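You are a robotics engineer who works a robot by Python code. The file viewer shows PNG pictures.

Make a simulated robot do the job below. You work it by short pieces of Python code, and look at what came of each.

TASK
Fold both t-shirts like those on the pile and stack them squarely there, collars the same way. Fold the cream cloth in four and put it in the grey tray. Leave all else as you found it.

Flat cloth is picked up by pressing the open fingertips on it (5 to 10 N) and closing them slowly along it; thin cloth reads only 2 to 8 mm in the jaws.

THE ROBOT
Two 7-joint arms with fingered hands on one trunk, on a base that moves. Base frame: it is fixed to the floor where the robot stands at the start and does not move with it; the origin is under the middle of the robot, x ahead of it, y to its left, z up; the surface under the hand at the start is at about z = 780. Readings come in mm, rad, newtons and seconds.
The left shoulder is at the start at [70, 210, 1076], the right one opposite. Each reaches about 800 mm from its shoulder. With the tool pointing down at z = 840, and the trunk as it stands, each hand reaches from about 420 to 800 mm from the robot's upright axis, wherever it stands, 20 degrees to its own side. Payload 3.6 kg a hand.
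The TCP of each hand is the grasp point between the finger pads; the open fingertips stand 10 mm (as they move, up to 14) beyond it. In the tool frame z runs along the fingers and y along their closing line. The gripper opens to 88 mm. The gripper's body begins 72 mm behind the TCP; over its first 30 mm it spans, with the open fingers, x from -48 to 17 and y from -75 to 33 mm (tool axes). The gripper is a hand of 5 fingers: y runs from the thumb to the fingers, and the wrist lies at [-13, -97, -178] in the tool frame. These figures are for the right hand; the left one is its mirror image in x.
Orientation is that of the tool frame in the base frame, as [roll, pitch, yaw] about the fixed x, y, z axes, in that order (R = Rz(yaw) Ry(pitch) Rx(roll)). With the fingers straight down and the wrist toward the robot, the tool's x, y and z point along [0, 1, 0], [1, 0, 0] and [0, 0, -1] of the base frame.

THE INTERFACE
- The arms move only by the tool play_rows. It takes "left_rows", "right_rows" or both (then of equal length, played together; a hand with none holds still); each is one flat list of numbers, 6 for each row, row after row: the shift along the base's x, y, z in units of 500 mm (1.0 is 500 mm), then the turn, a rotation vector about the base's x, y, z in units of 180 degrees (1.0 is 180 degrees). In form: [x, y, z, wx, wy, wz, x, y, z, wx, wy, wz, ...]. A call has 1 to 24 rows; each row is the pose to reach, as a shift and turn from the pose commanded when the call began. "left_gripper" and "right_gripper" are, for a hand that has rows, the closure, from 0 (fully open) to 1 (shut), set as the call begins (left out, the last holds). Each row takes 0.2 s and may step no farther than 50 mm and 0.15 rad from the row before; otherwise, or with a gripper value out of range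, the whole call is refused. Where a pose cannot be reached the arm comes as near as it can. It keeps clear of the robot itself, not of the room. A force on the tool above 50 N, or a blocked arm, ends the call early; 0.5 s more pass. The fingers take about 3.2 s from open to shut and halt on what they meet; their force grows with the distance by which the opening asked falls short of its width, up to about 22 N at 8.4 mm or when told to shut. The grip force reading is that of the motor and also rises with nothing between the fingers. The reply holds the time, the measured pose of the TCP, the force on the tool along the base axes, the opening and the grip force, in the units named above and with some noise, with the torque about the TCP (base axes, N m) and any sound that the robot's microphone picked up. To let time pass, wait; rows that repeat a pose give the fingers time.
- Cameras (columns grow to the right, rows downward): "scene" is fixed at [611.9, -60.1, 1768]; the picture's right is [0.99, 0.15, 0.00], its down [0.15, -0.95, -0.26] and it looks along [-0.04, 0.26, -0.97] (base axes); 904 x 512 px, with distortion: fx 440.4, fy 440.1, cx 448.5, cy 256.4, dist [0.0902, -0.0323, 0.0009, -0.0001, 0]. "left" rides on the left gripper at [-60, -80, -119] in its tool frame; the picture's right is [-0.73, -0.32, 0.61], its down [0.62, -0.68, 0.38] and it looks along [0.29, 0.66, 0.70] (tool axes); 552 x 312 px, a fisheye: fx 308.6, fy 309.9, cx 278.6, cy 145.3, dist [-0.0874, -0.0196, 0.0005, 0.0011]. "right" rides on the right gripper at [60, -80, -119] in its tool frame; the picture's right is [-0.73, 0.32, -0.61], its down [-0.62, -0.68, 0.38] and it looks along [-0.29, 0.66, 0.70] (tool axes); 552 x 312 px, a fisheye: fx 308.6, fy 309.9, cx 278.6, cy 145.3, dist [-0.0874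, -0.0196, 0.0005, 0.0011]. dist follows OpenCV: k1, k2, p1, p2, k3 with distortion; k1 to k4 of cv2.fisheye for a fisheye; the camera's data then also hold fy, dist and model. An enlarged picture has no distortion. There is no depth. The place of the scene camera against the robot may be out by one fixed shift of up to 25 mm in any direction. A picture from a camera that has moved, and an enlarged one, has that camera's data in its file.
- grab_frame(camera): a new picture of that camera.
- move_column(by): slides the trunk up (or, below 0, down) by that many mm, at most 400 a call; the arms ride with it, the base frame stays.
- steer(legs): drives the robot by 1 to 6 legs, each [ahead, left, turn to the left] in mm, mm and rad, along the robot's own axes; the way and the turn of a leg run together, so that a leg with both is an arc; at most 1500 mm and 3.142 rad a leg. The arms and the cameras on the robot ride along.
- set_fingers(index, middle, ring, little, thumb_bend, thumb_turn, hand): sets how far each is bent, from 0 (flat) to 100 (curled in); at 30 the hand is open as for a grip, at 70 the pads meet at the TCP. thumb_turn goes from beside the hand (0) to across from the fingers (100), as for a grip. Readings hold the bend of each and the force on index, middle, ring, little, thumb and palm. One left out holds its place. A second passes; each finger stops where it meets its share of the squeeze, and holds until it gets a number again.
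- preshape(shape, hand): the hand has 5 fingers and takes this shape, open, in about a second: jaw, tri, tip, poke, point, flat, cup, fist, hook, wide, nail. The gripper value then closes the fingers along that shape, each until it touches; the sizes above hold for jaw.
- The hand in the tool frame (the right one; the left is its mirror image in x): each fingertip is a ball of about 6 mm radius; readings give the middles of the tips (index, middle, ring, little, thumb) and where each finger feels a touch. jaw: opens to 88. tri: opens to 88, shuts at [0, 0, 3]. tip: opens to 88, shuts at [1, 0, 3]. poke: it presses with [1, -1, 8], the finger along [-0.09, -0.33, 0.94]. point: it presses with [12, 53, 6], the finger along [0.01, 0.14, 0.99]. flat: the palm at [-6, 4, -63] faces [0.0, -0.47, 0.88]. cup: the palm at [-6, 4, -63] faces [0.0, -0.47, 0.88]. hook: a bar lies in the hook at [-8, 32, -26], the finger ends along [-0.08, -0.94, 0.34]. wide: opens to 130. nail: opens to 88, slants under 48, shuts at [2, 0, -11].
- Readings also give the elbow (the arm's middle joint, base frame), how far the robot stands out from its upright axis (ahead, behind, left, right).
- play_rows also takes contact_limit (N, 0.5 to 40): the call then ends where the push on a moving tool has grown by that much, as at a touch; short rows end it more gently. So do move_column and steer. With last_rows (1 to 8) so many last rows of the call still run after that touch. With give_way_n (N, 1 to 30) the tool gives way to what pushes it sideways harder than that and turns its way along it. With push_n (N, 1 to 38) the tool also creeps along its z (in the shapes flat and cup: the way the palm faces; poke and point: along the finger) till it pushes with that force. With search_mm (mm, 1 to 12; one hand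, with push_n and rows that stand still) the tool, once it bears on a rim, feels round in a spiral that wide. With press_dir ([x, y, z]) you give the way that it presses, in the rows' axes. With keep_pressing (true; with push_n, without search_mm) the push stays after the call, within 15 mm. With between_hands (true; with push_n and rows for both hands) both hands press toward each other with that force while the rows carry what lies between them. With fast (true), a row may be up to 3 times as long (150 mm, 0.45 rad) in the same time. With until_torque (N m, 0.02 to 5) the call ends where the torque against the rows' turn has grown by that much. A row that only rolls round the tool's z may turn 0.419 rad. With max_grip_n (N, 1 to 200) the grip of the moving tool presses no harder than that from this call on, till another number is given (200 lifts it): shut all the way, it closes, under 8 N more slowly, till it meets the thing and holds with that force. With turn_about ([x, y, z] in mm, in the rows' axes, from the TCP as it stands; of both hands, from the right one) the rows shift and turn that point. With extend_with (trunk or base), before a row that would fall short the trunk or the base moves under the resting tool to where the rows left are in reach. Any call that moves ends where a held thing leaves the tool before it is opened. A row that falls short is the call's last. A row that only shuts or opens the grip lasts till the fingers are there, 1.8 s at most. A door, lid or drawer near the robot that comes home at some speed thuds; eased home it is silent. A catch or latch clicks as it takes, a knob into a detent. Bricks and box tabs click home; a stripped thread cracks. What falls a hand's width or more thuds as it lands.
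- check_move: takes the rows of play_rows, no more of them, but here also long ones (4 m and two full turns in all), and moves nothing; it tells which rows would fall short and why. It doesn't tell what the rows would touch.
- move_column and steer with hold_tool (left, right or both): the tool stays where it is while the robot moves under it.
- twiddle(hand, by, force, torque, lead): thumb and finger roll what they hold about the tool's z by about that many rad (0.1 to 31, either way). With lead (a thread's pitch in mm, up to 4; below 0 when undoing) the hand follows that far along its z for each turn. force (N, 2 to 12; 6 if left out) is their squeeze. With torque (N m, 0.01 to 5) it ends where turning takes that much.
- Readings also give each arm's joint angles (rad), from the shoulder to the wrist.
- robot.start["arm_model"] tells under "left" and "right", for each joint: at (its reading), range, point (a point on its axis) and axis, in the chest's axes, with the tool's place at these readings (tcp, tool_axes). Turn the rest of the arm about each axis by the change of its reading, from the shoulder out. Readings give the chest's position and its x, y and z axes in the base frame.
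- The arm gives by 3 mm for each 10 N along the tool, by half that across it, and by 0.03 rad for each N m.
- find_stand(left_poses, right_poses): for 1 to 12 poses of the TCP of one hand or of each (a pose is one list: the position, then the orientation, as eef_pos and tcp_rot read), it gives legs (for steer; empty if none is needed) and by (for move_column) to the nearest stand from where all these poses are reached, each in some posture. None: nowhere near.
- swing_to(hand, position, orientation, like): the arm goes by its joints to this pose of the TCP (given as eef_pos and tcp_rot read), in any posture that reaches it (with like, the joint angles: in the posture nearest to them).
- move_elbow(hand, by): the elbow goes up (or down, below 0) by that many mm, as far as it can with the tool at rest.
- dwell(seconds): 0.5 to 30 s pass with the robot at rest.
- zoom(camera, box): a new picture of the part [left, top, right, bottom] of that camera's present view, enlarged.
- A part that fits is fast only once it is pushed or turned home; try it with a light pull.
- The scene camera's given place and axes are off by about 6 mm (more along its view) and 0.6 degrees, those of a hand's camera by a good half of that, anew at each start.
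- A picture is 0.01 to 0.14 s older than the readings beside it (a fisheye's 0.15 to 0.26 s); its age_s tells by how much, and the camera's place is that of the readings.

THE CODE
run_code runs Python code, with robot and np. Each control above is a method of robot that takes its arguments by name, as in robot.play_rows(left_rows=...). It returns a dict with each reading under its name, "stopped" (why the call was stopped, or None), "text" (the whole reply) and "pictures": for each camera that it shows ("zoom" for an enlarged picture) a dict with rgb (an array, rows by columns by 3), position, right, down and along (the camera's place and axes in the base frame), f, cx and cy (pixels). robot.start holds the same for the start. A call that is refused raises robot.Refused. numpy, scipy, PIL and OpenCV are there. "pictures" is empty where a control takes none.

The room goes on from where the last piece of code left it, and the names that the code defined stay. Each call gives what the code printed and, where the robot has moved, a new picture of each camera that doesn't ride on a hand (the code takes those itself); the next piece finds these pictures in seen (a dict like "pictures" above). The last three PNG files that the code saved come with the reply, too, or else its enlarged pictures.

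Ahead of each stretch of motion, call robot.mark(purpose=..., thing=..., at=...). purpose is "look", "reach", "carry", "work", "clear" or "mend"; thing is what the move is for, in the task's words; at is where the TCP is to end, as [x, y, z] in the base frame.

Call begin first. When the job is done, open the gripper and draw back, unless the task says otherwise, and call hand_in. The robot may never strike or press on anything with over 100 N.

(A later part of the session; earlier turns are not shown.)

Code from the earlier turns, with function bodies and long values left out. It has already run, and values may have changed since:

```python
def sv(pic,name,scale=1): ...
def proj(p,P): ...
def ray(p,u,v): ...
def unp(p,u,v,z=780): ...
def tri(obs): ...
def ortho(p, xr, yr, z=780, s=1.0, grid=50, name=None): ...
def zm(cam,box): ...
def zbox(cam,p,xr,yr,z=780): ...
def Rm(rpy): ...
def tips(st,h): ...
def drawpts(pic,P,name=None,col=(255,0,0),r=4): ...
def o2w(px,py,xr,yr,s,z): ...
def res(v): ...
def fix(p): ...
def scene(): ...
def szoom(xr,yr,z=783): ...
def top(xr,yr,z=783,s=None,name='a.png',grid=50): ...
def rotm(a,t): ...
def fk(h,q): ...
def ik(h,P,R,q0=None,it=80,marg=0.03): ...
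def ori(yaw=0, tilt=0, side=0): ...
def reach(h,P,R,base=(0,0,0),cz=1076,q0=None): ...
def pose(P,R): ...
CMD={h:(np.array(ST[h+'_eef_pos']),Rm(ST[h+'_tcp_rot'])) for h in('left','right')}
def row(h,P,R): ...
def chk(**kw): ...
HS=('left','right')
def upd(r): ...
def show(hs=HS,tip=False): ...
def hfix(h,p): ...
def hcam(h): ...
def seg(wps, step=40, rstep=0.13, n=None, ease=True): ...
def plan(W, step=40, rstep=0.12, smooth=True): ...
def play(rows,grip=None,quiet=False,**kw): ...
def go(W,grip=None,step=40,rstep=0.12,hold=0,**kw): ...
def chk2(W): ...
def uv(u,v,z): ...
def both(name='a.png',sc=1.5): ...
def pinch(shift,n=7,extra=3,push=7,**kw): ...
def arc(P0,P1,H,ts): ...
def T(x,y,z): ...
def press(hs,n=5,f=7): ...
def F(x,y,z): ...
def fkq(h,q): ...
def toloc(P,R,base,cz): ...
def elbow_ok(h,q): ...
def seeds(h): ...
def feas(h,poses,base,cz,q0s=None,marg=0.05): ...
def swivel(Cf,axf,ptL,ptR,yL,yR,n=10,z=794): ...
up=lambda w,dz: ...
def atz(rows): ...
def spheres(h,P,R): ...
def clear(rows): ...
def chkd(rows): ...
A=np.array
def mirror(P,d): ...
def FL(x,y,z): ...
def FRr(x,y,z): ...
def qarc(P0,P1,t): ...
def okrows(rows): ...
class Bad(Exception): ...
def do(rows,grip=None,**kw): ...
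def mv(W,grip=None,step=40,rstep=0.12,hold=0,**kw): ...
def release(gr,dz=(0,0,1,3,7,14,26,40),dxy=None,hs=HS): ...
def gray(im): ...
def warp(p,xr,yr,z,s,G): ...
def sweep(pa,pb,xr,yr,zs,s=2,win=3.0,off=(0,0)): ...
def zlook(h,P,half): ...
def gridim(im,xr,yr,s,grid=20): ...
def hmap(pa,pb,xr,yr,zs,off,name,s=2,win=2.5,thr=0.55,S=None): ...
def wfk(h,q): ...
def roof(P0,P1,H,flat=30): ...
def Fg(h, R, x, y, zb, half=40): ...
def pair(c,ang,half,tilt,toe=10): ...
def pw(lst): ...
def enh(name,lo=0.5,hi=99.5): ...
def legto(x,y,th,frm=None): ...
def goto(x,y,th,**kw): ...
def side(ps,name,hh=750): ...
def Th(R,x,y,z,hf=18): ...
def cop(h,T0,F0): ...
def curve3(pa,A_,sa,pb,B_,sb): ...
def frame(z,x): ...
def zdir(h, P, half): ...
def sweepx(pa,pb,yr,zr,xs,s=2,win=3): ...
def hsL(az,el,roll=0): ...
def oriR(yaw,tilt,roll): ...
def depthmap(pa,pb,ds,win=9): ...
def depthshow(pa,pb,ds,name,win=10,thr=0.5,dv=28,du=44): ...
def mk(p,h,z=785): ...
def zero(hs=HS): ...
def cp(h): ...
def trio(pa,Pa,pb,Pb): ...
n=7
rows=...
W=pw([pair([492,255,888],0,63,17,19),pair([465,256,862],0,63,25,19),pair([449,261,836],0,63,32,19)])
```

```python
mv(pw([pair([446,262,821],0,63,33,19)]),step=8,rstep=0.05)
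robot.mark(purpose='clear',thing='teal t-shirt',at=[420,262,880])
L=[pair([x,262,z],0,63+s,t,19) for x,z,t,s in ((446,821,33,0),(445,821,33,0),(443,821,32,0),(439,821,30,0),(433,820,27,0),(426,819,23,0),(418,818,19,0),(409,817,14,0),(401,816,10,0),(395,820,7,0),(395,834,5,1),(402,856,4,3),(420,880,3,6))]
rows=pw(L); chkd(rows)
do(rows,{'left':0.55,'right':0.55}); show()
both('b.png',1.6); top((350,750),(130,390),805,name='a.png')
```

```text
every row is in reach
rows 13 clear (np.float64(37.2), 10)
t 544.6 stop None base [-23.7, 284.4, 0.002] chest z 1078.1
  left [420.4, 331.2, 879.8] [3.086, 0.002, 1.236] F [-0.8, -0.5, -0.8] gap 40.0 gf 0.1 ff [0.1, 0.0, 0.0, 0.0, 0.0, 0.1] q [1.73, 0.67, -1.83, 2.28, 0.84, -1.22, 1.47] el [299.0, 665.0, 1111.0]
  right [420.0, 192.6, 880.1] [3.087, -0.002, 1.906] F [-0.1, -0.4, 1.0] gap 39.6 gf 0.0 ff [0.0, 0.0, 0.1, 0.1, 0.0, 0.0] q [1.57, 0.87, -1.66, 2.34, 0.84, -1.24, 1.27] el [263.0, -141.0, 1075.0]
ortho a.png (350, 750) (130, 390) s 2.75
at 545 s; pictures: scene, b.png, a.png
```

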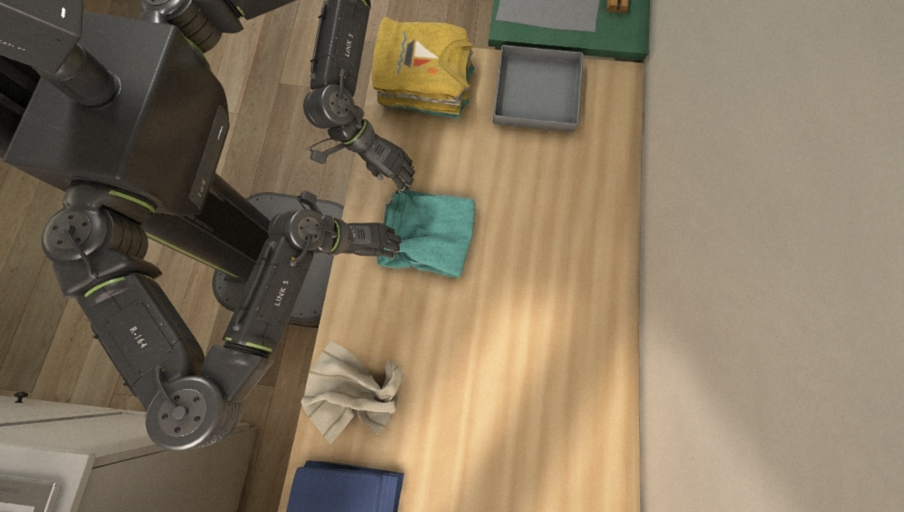

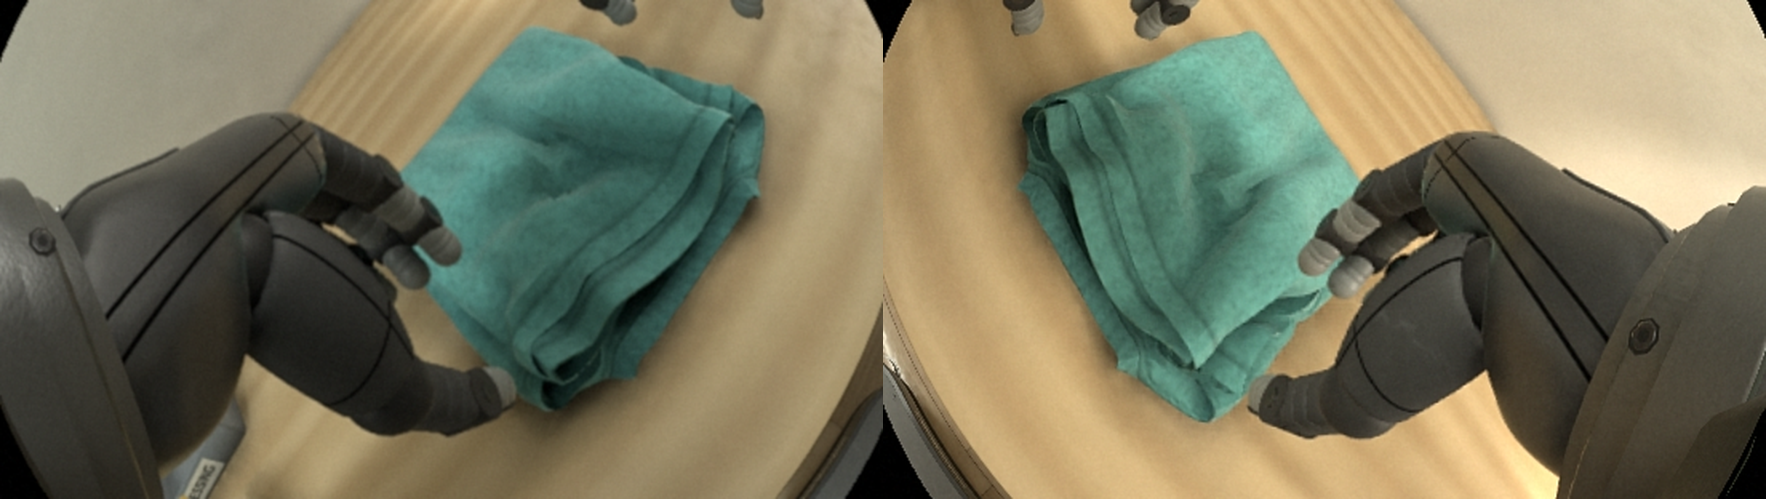

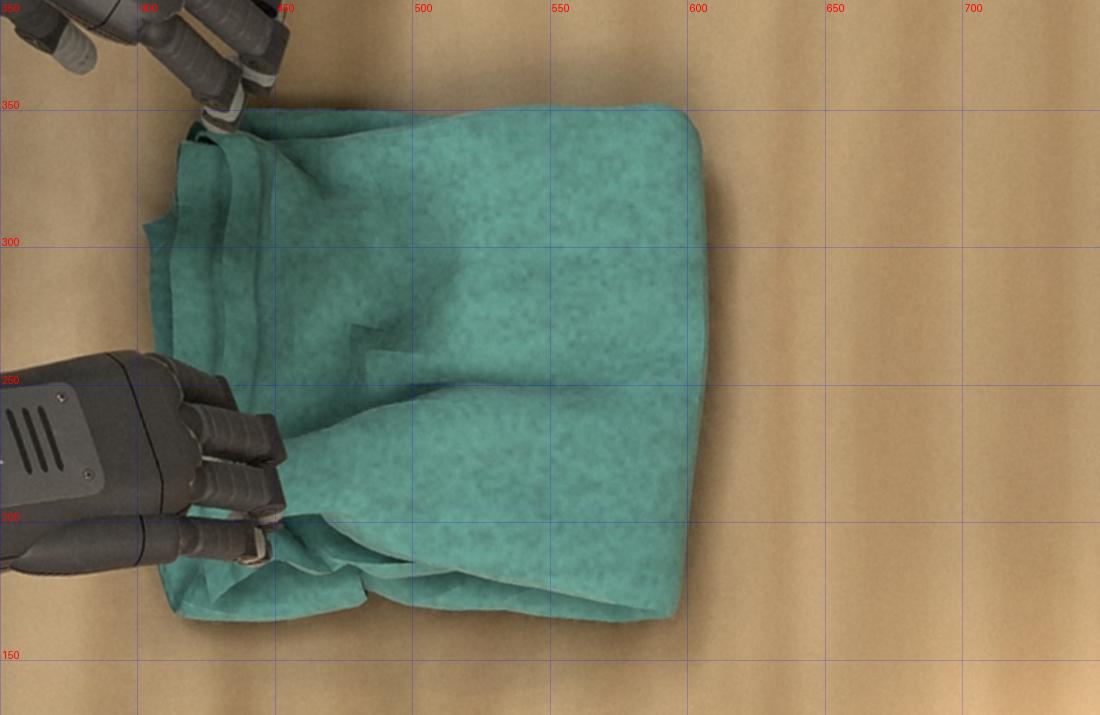

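```python
robot.mark(purpose='reach',thing='folded teal t-shirt',at=[594,260,795])
W=pw([pair([500,261,893],-1,70,-1,16),pair([570,260,880],-2,71,-5,13),pair([594,259.5,842],-2.4,71,-7,12)])
rows=plan(W,32,0.1); chkd(rows)
do(rows,{'left':0.59,'right':0.59}); show(tip=True); zero()
pl=zlook('left',[595,330,795],75); pr=zlook('right',[590,189,795],75)
side([mk(pl,'left',792),mk(pr,'right',792)],'b.png',620)
```

```text
every row is in reach
rows 7 clear (np.float64(15.6), 6)
t 546.8 stop None base [-23.7, 284.4, 0.002] chest z 1079.2
  left [597.7, 330.4, 840.7] [-3.021, -0.002, 1.319] F [-0.7, -0.6, -0.3] gap 36.3 gf 0.0 ff [0.0, 0.0, 0.0, 0.1, 0.0, 0.0] q [1.62, 0.37, -1.81, 1.36, 1.25, -1.0, 0.88] el [339.0, 580.0, 1087.0]
    tips [[618.7, 318.9, 834.4], [622.4, 333.4, 834.2], [627.4, 345.9, 838.3], [632.0, 357.5, 847.4], [574.9, 335.6, 840.4]]
  right [591.0, 188.5, 841.8] [-3.019, 0.0, 1.738] F [0.3, -1.6, 1.0] gap 36.4 gf 0.2 ff [0.0, 0.0, 0.0, 0.0, 0.1, 0.0] q [1.52, 0.53, -1.64, 1.47, 1.13, -1.11, 0.89] el [323.0, -54.0, 1063.0]
    tips [[613.5, 197.3, 836.3], [615.4, 183.2, 836.1], [619.8, 169.8, 838.8], [623.8, 157.4, 848.9], [566.9, 184.7, 843.2]]
at 547 s; pictures: scene, b.png
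```

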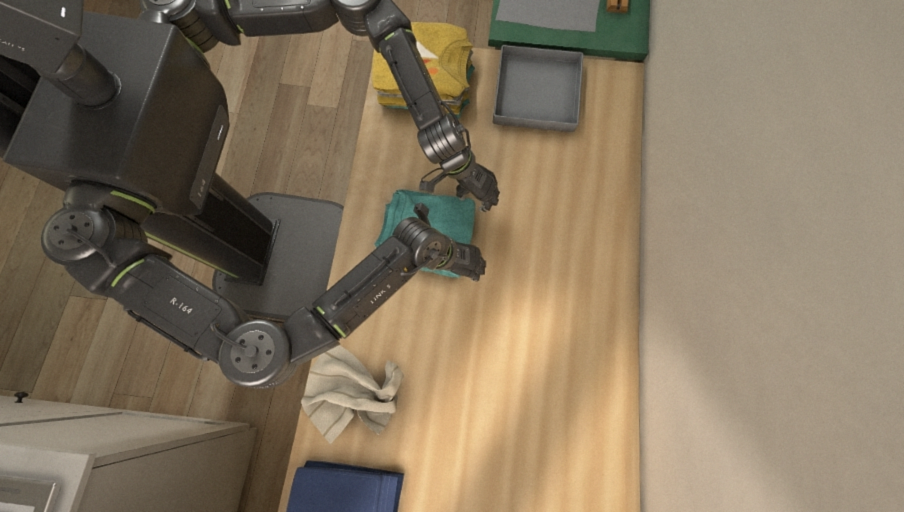

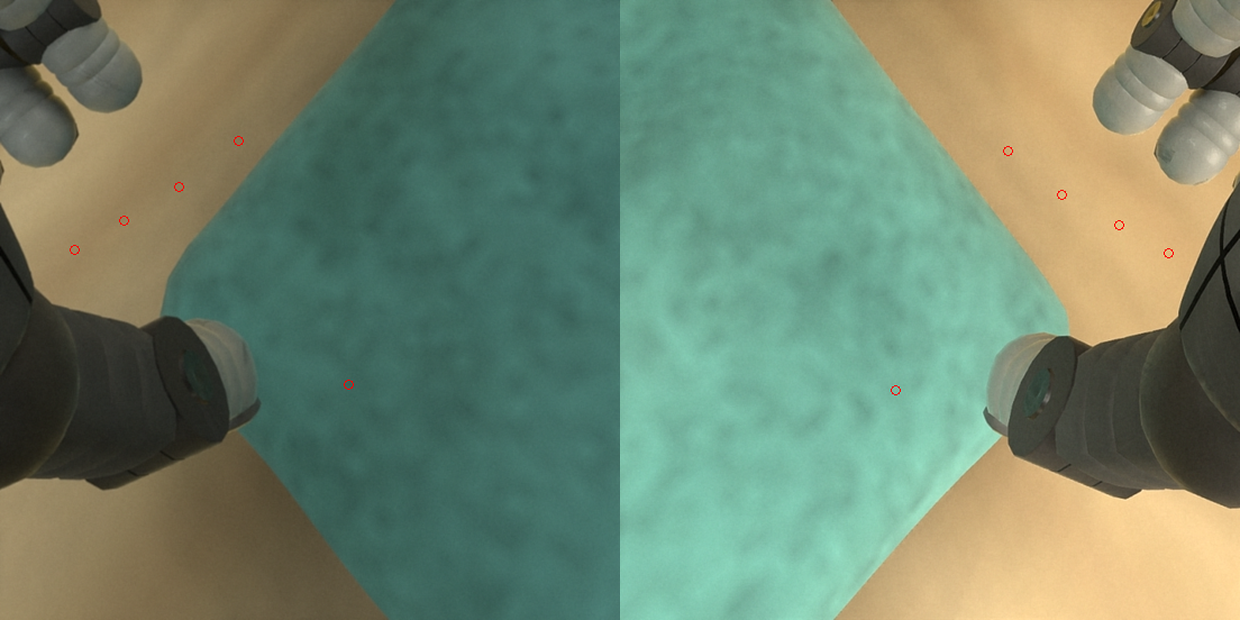

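```python
mv(pw([pair([594,259.5,799],-2.4,71,-7,12)]),step=14)
press(HS,5,8); show()
cp('left');cp('right')
pl=zlook('left',[595,330,795],75); pr=zlook('right',[590,189,795],75)
side([pl,pr],'b.png',620)
```

```text
t 550.8 stop None base [-23.7, 284.4, 0.002] chest z 1080.0
  left [595.2, 330.5, 793.4] [-3.018, -0.002, 1.319] F [-0.1, 0.3, 5.1] gap 37.1 gf 0.1 ff [0.1, 0.0, 0.0, 0.0, 0.1, 0.1] q [1.53, 0.35, -1.83, 1.32, 1.18, -0.93, 0.91] el [340.0, 576.0, 1061.0]
  right [589.6, 189.7, 793.6] [-3.019, -0.002, 1.74] F [-0.2, -1.2, 4.1] gap 36.1 gf 0.1 ff [1.0, 0.0, 0.1, 0.1, 0.0, 0.0] q [1.44, 0.51, -1.68, 1.43, 1.06, -1.03, 0.92] el [323.0, -48.0, 1040.0]
left centre of pressure (tool x,y) -13.5 -26.8 F [ 1.  -0.3 -5.4] T [ 0.147 -0.064  0.048]
right centre of pressure (tool x,y) -22.3 32.3 F [ 0.5 -0.8 -3. ] T [-0.09  -0.063  0.028]
at 551 s; pictures: scene, b.png
```

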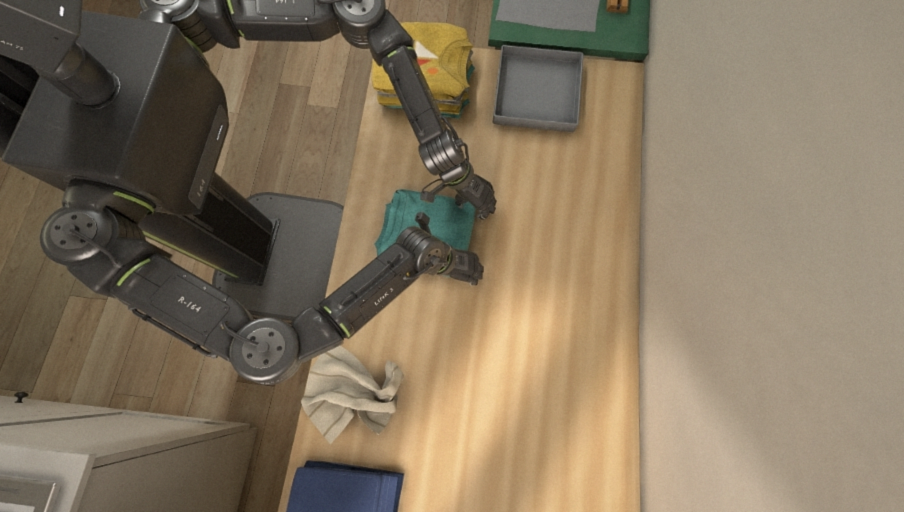

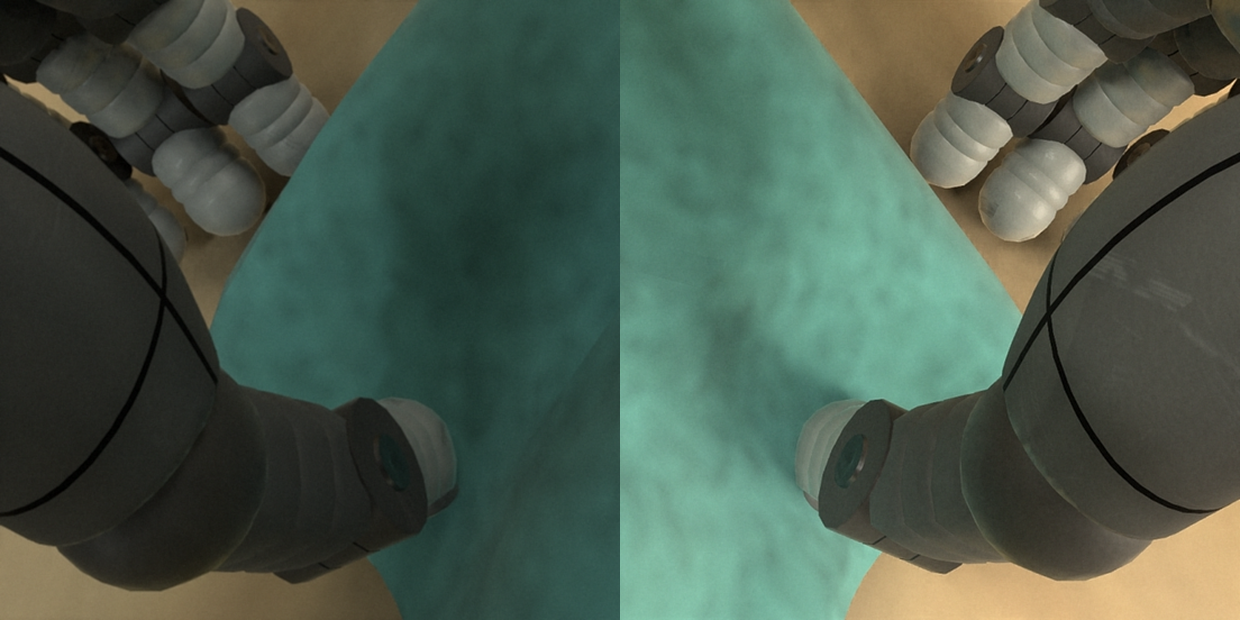

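```python
n=7; P=pair([594,259.5,799],-2.4,71,-7,12); RRs={'left':ori(-14.4,-7.7),'right':ori(9.6,-6.7)}
rows={h:[(CMD[h][0]+np.r_[(-16*RRs[h][:,1])[:2],0]*min(1,(i+1)/n),RRs[h]) for i in range(n+3)] for h in HS}
r=play(rows,grip={'left':1,'right':1},push_n=8,quiet=True); show()
robot.mark(purpose='carry',thing='folded teal t-shirt',at=[349,651,885])
half=np.linalg.norm((CMD['left'][0]-CMD['right'][0])[:2])/2; print(half)
mv(pw([pair([577,259.5,806],-2.4,half,-6,12),pair([570,260,840],-2.4,half,-4,12)]),step=10); show()
both('b.png',1.6)
```

```text
t 553.7 stop None base [-23.7, 284.4, 0.002] chest z 1080.0
  left [579.5, 333.8, 794.7] [-3.011, 0.003, 1.32] F [0.7, -0.8, 7.2] gap 0.0 gf 22.1 ff [0.0, 0.0, 0.0, 0.1, 0.0, 0.0] q [1.54, 0.39, -1.83, 1.4, 1.16, -0.95, 0.95] el [337.0, 587.0, 1063.0]
  right [574.2, 187.3, 794.5] [-3.026, 0.005, 1.73] F [0.9, 0.6, 8.2] gap 0.0 gf 22.0 ff [0.1, 0.0, 0.0, 0.0, 0.0, 0.1] q [1.44, 0.55, -1.68, 1.52, 1.02, -1.06, 0.99] el [318.0, -59.0, 1040.0]
73.29791947934129
t 556.5 stop None base [-23.7, 284.4, 0.002] chest z 1079.9
  left [573.9, 333.6, 836.4] [-3.07, 0.0, 1.321] F [-0.5, -2.4, -0.9] gap 0.0 gf 22.6 ff [0.1, 0.0, 0.0, 0.1, 0.0, 0.0] q [1.6, 0.45, -1.79, 1.54, 1.11, -1.01, 1.02] el [332.0, 604.0, 1082.0]
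  right [567.2, 185.4, 837.1] [-3.068, -0.003, 1.743] F [0.1, 0.5, 1.2] gap 0.0 gf 21.8 ff [0.0, 0.0, 0.1, 0.0, 0.0, 0.0] q [1.49, 0.61, -1.64, 1.64, 1.02, -1.11, 1.0] el [311.0, -76.0, 1057.0]
at 556 s; pictures: scene, b.png
```

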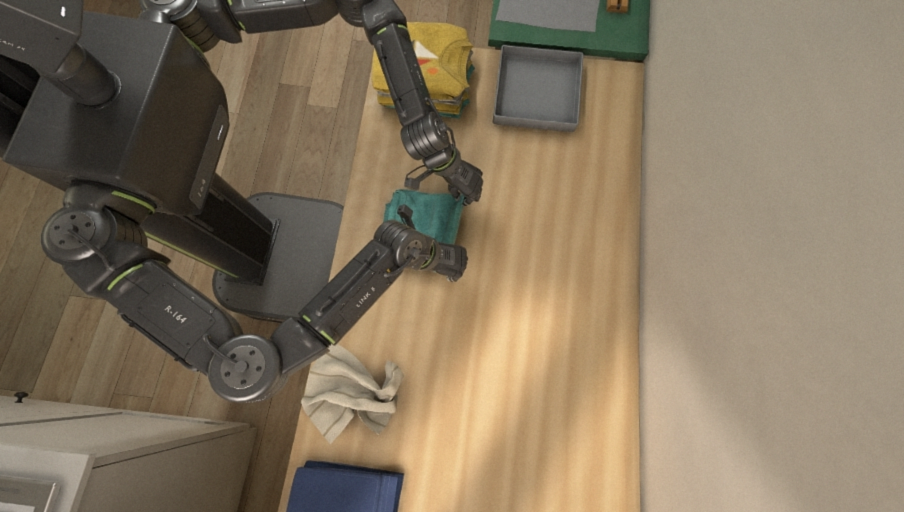

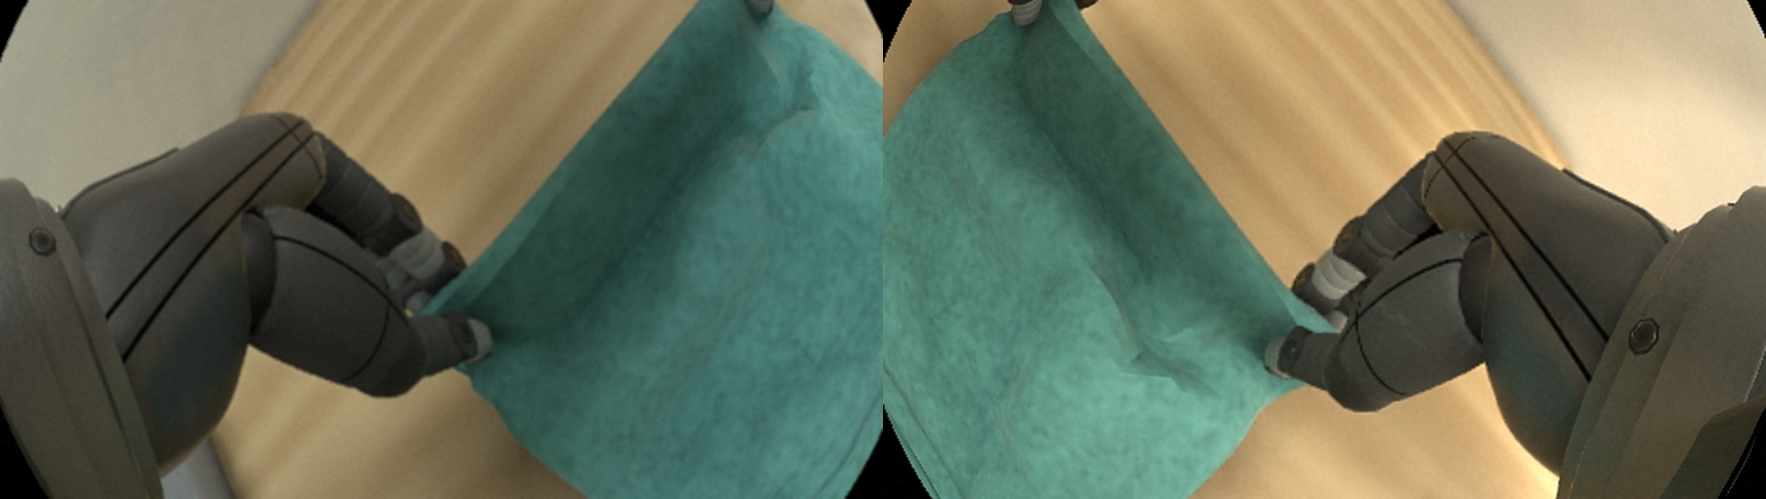

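```python
W=pw([pair([575,260,920],-1.5,73.2,0,11),pair([610,261,1000],-0.5,73.2,6,10.5),pair([650,262,1058],0,73.2,12,10)])
rows=plan(W,22,0.08); chkd(rows)
do(rows); show()
both('b.png',1.6); side([szoom((450,800),(120,420),950)],'a.png',700)
```

```text
every row is in reach
rows 12 clear (np.float64(23.2), 3)
t 559.4 stop None base [-23.7, 284.4, 0.002] chest z 1078.0
  left [649.6, 335.2, 1058.0] [2.936, 0.003, 1.394] F [-0.5, -1.3, -1.1] gap 0.0 gf 22.3 ff [0.0, 0.0, 0.1, 0.0, 0.1, 0.0] q [1.89, 0.39, -1.63, 1.31, 1.22, -1.09, 0.87] el [324.0, 585.0, 1168.0]
  right [649.5, 188.8, 1058.4] [2.932, 0.0, 1.745] F [0.1, 1.2, 0.4] gap 0.0 gf 22.0 ff [0.1, 0.0, 0.0, 0.0, 0.1, 0.1] q [1.79, 0.51, -1.48, 1.38, 1.15, -1.16, 0.78] el [318.0, -49.0, 1143.0]
at 561 s; pictures: scene, b.png, a.png
```

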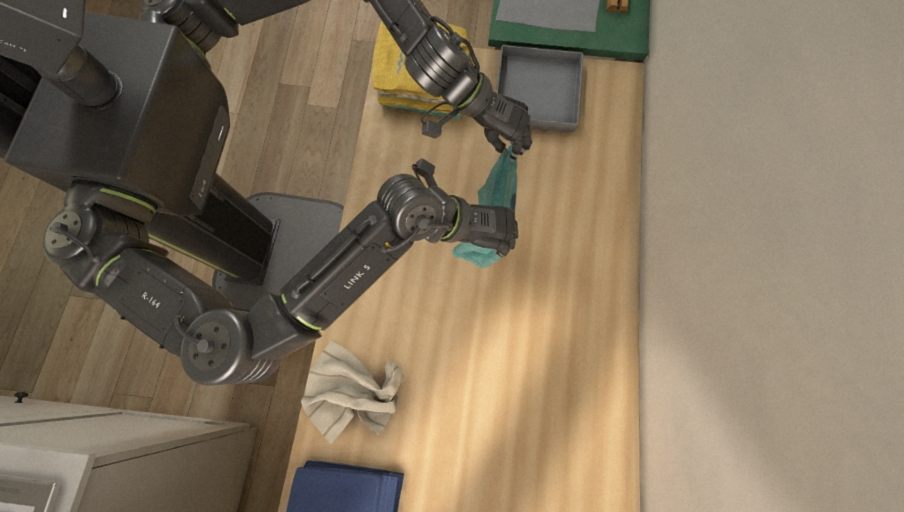

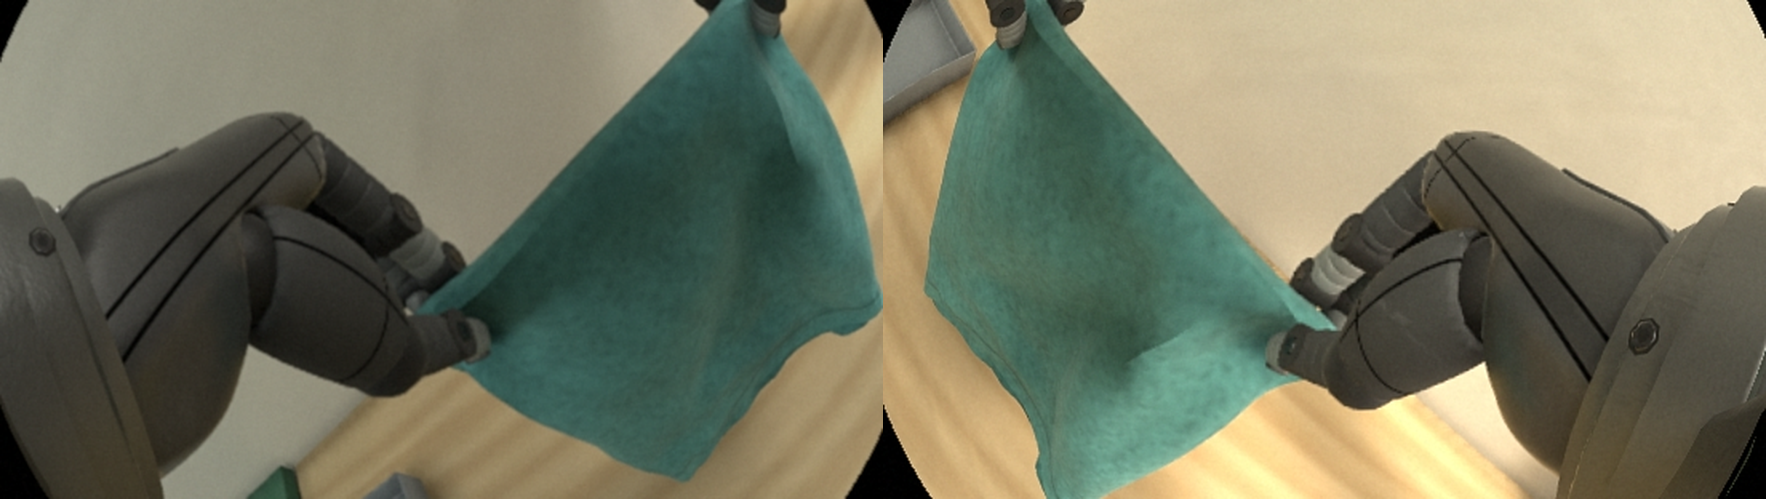

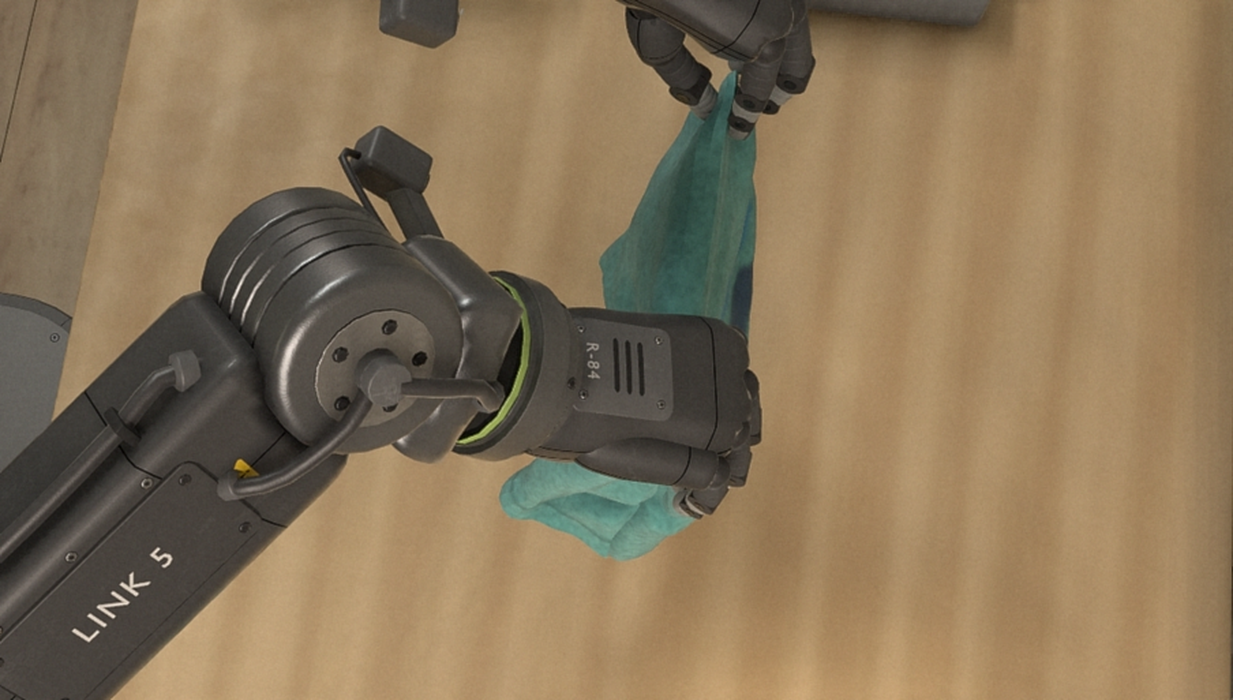

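```python
L=hcam('left'); Rr=hcam('right')
print(tri([(L,688/1.6,480/1.6),(Rr,(928-883)/1.6,290/1.6)]))
ps=szoom((450,800),(120,420),950); sc=ps['rgb'].shape[0]/700
print(tri([(L,688/1.6,480/1.6),(ps,601*sc,263*sc)]))
print(tri([(L,880/1.6,300/1.6),(ps,501*sc,497*sc)]))
for nm,(u,v) in {'low':(628,558),'r':(690,515)}.items():
    for z in (880,920,960,1000): print(nm,z,np.round(unp(ps,u*sc,v*sc,z),0))
side([zm('left',[300,60,552,312]),zm('right',[0,60,252,312])],'b.png',700); enh('b.png')
```

```text
(array([603.295, 331.772, 895.576]), [0.782396556476831, 0.7823965564769096])
(array([605.508, 333.527, 882.913]), [0.003896874089740575, 0.003896874089755165])
(array([574.07 , 190.485, 909.515]), [0.254252242163599, 0.25425224216345543])
low 880 [641. 177. 880.]
low 920 [640. 167. 920.]
low 960 [638. 156. 960.]
low 1000 [ 636.  146. 1000.]
r 880 [670. 204. 880.]
r 920 [666. 193. 920.]
r 960 [663. 181. 960.]
r 1000 [ 660.  170. 1000.]
at 561 s; pictures: b.png
```

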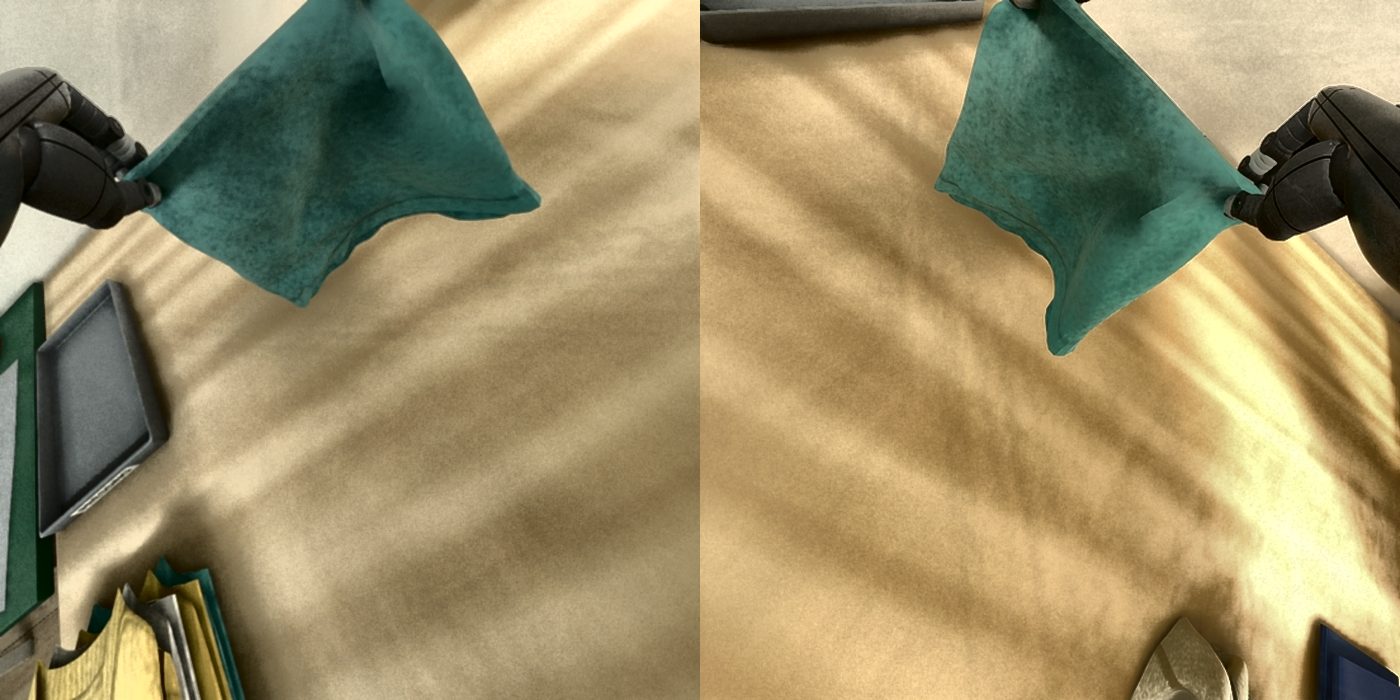

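```python
mv(pw([pair([706,284,1066],0,73.2,30,10)]),step=16,rstep=0.06)
r=goto(-128,658,0.002); show()
L=hcam('left'); Rr=hcam('right'); both('b.png',1.6)
side([szoom((300,800),(520,800),900)],'a.png',700)
```

```text
t 565.8 stop None base [-130.5, 667.7, 0.007] chest z 1078.9
  left [599.7, 740.5, 1066.0] [2.615, 0.002, 1.406] F [-0.8, -1.5, -1.5] gap 0.0 gf 21.9 ff [0.0, 0.1, 0.0, 0.0, 0.0, 0.0] q [1.82, 0.45, -1.66, 1.32, 0.84, -0.82, 1.06] el [216.0, 983.0, 1147.0]
  right [600.4, 594.2, 1065.7] [2.618, 0.002, 1.75] F [0.7, 0.9, 1.1] gap 0.0 gf 21.8 ff [0.0, 0.1, 0.0, 0.0, 0.1, 0.0] q [1.71, 0.46, -1.48, 1.32, 0.78, -0.9, 0.96] el [224.0, 347.0, 1121.0]
at 567 s; pictures: scene, b.png, a.png
```

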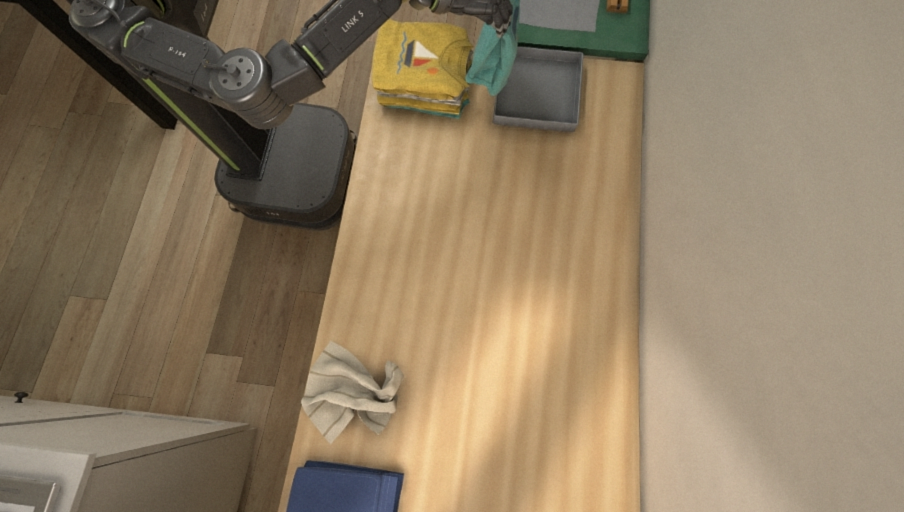

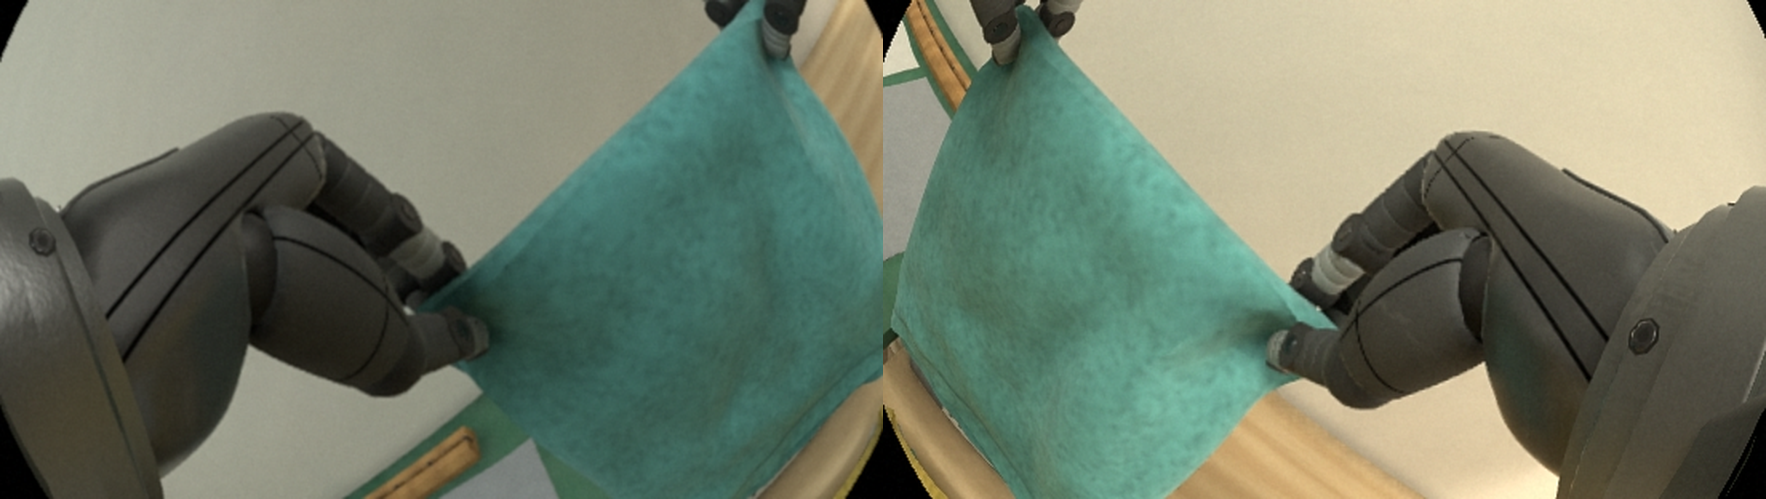

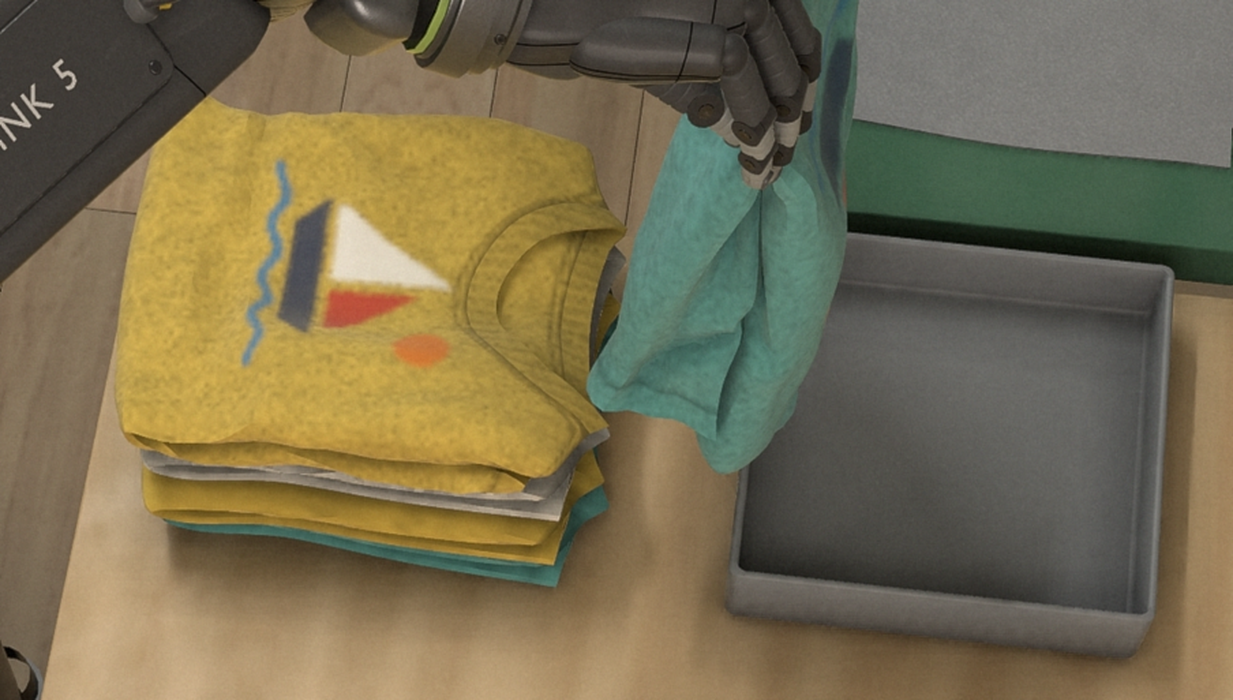

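```python
H=73.2
W=pw([pair([604,659,1030],-4,H,30,10),pair([592,657,1008],-4,H,30,10),pair([560,657,1003],-3,H,30,10),pair([515,657,998],-2,H,31,10),pair([465,656,985],-1,H,32,10),pair([420,654,955],-0.5,H,33,10),pair([392,653,925],-0.5,H,34,10)])
rows=plan(W,14,0.06); chkd(rows)
do(rows); show()
both('b.png',1.6); top((290,640),(520,790),875,name='a.png')
```

```text
every row is in reach
rows 21 clear (np.float64(36.5), 0)
t 571.6 stop None base [-130.5, 667.7, 0.007] chest z 1079.3
  left [392.2, 725.8, 925.6] [2.553, -0.003, 1.386] F [-0.3, -0.7, -1.3] gap 0.0 gf 22.0 ff [0.0, 0.1, 0.0, 0.1, 0.0, 0.0] q [1.52, 0.73, -1.73, 2.28, 0.16, -1.34, 1.62] el [182.0, 1059.0, 1061.0]
  right [391.0, 579.2, 924.7] [2.553, 0.001, 1.739] F [0.4, 1.4, 1.0] gap 0.0 gf 22.3 ff [0.0, 0.0, 0.1, 0.0, 0.0, 0.1] q [1.38, 0.83, -1.6, 2.32, 0.13, -1.34, 1.52] el [164.0, 249.0, 1036.0]
ortho a.png (290, 640) (520, 790) s 3.143
at 572 s; pictures: scene, b.png, a.png
```

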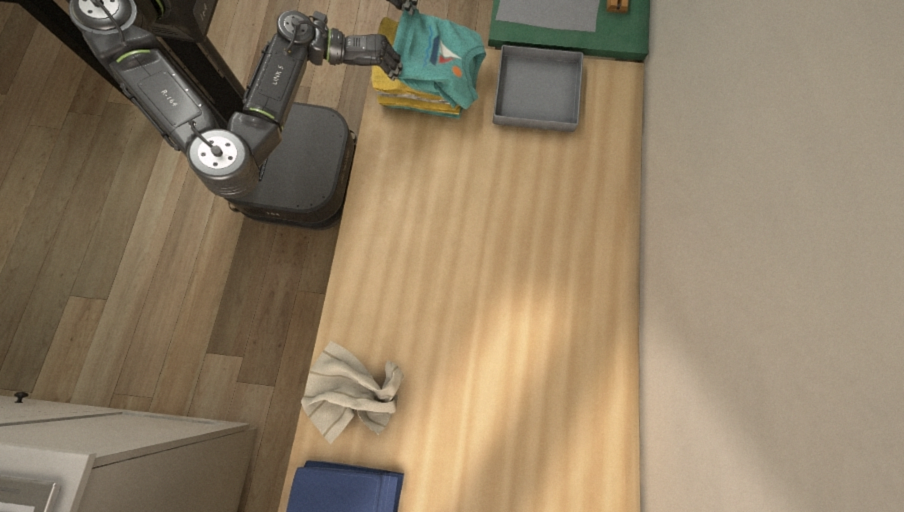

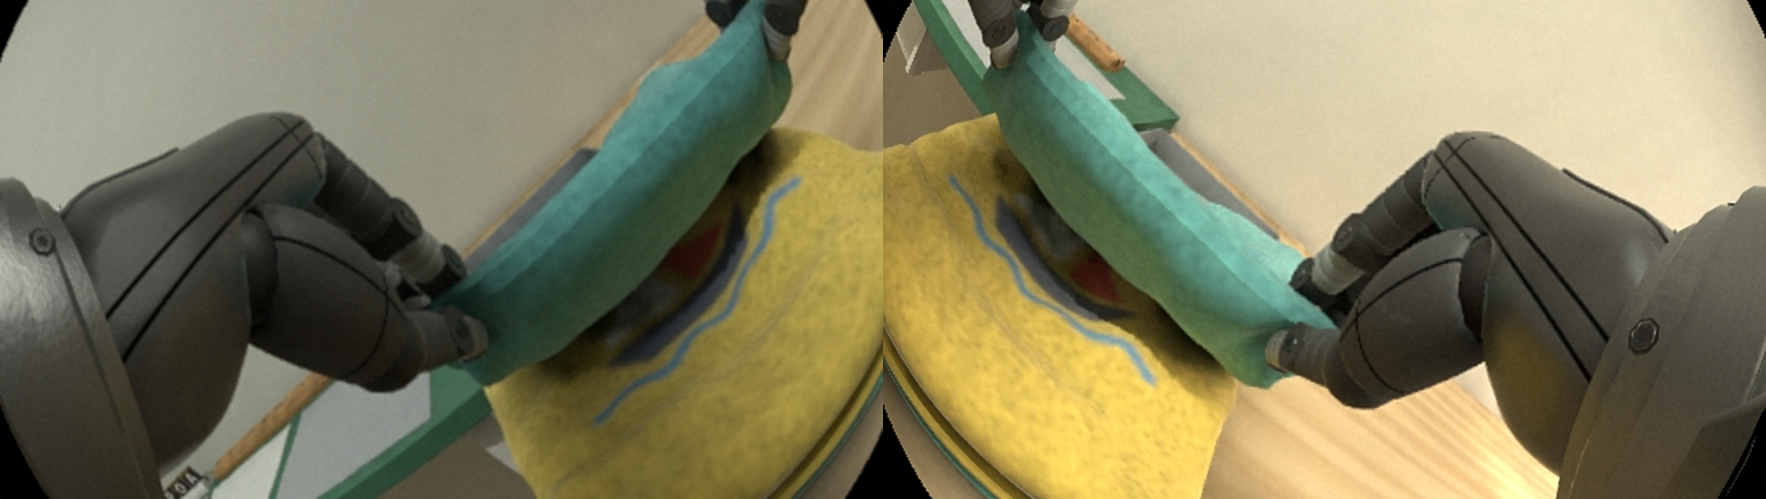

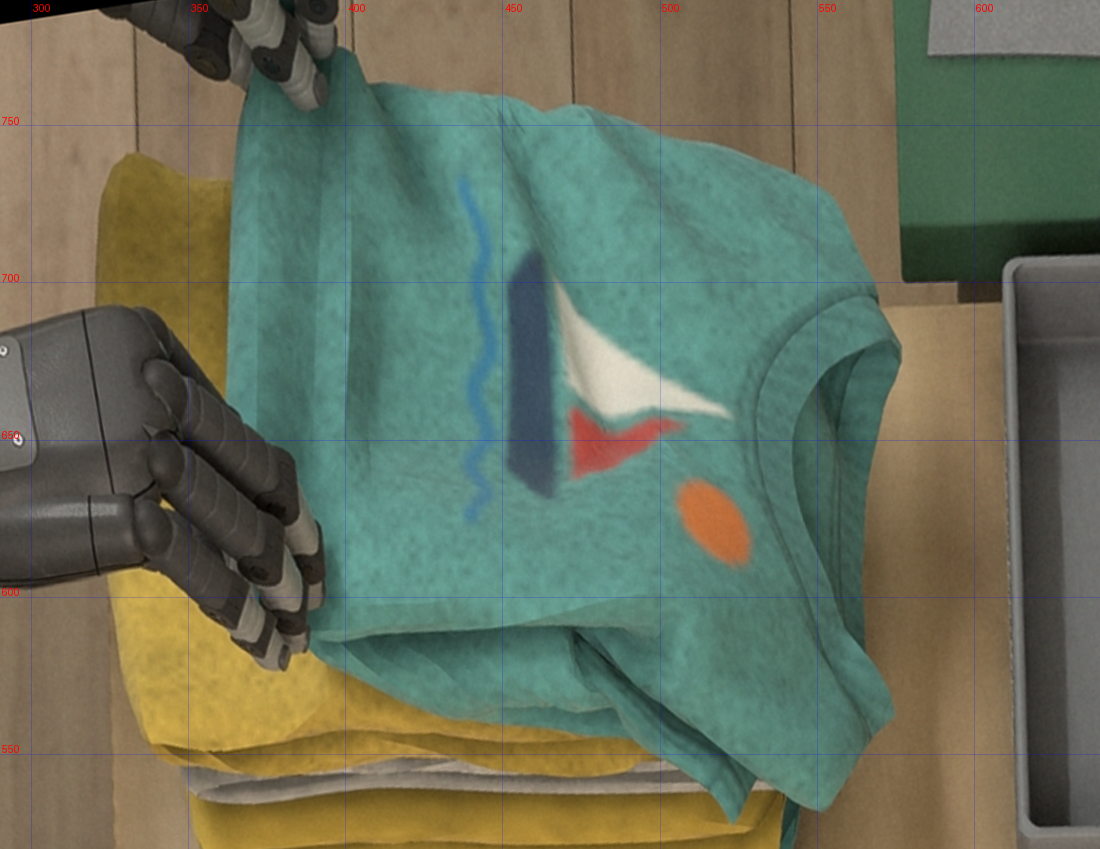

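```python
mv(pw([pair([393,656,916],3.5,H,33,10)]),step=6,rstep=0.04)
r=goto(-165,668.5,0.007); show()
top((290,640),(520,790),880,name='a.png'); both('b.png',1.6)
```

```text
t 574.7 stop None base [-165.1, 667.5, 0.007] chest z 1078.6
  left [354.8, 729.1, 915.7] [2.557, 0.004, 1.456] F [0.1, -1.5, -1.8] gap 0.0 gf 22.5 ff [0.0, 0.0, 0.1, 0.0, 0.1, 0.1] q [1.69, 0.65, -1.95, 2.28, 0.18, -1.41, 1.84] el [161.0, 1041.0, 1100.0]
  right [363.7, 583.3, 916.7] [2.564, 0.001, 1.804] F [0.7, 0.9, 0.6] gap 0.0 gf 22.1 ff [0.1, 0.1, 0.0, 0.1, 0.1, 0.0] q [1.4, 0.85, -1.62, 2.28, 0.14, -1.22, 1.51] el [128.0, 245.0, 1038.0]
ortho a.png (290, 640) (520, 790) s 3.143
at 575 s; pictures: scene, a.png, b.png
```

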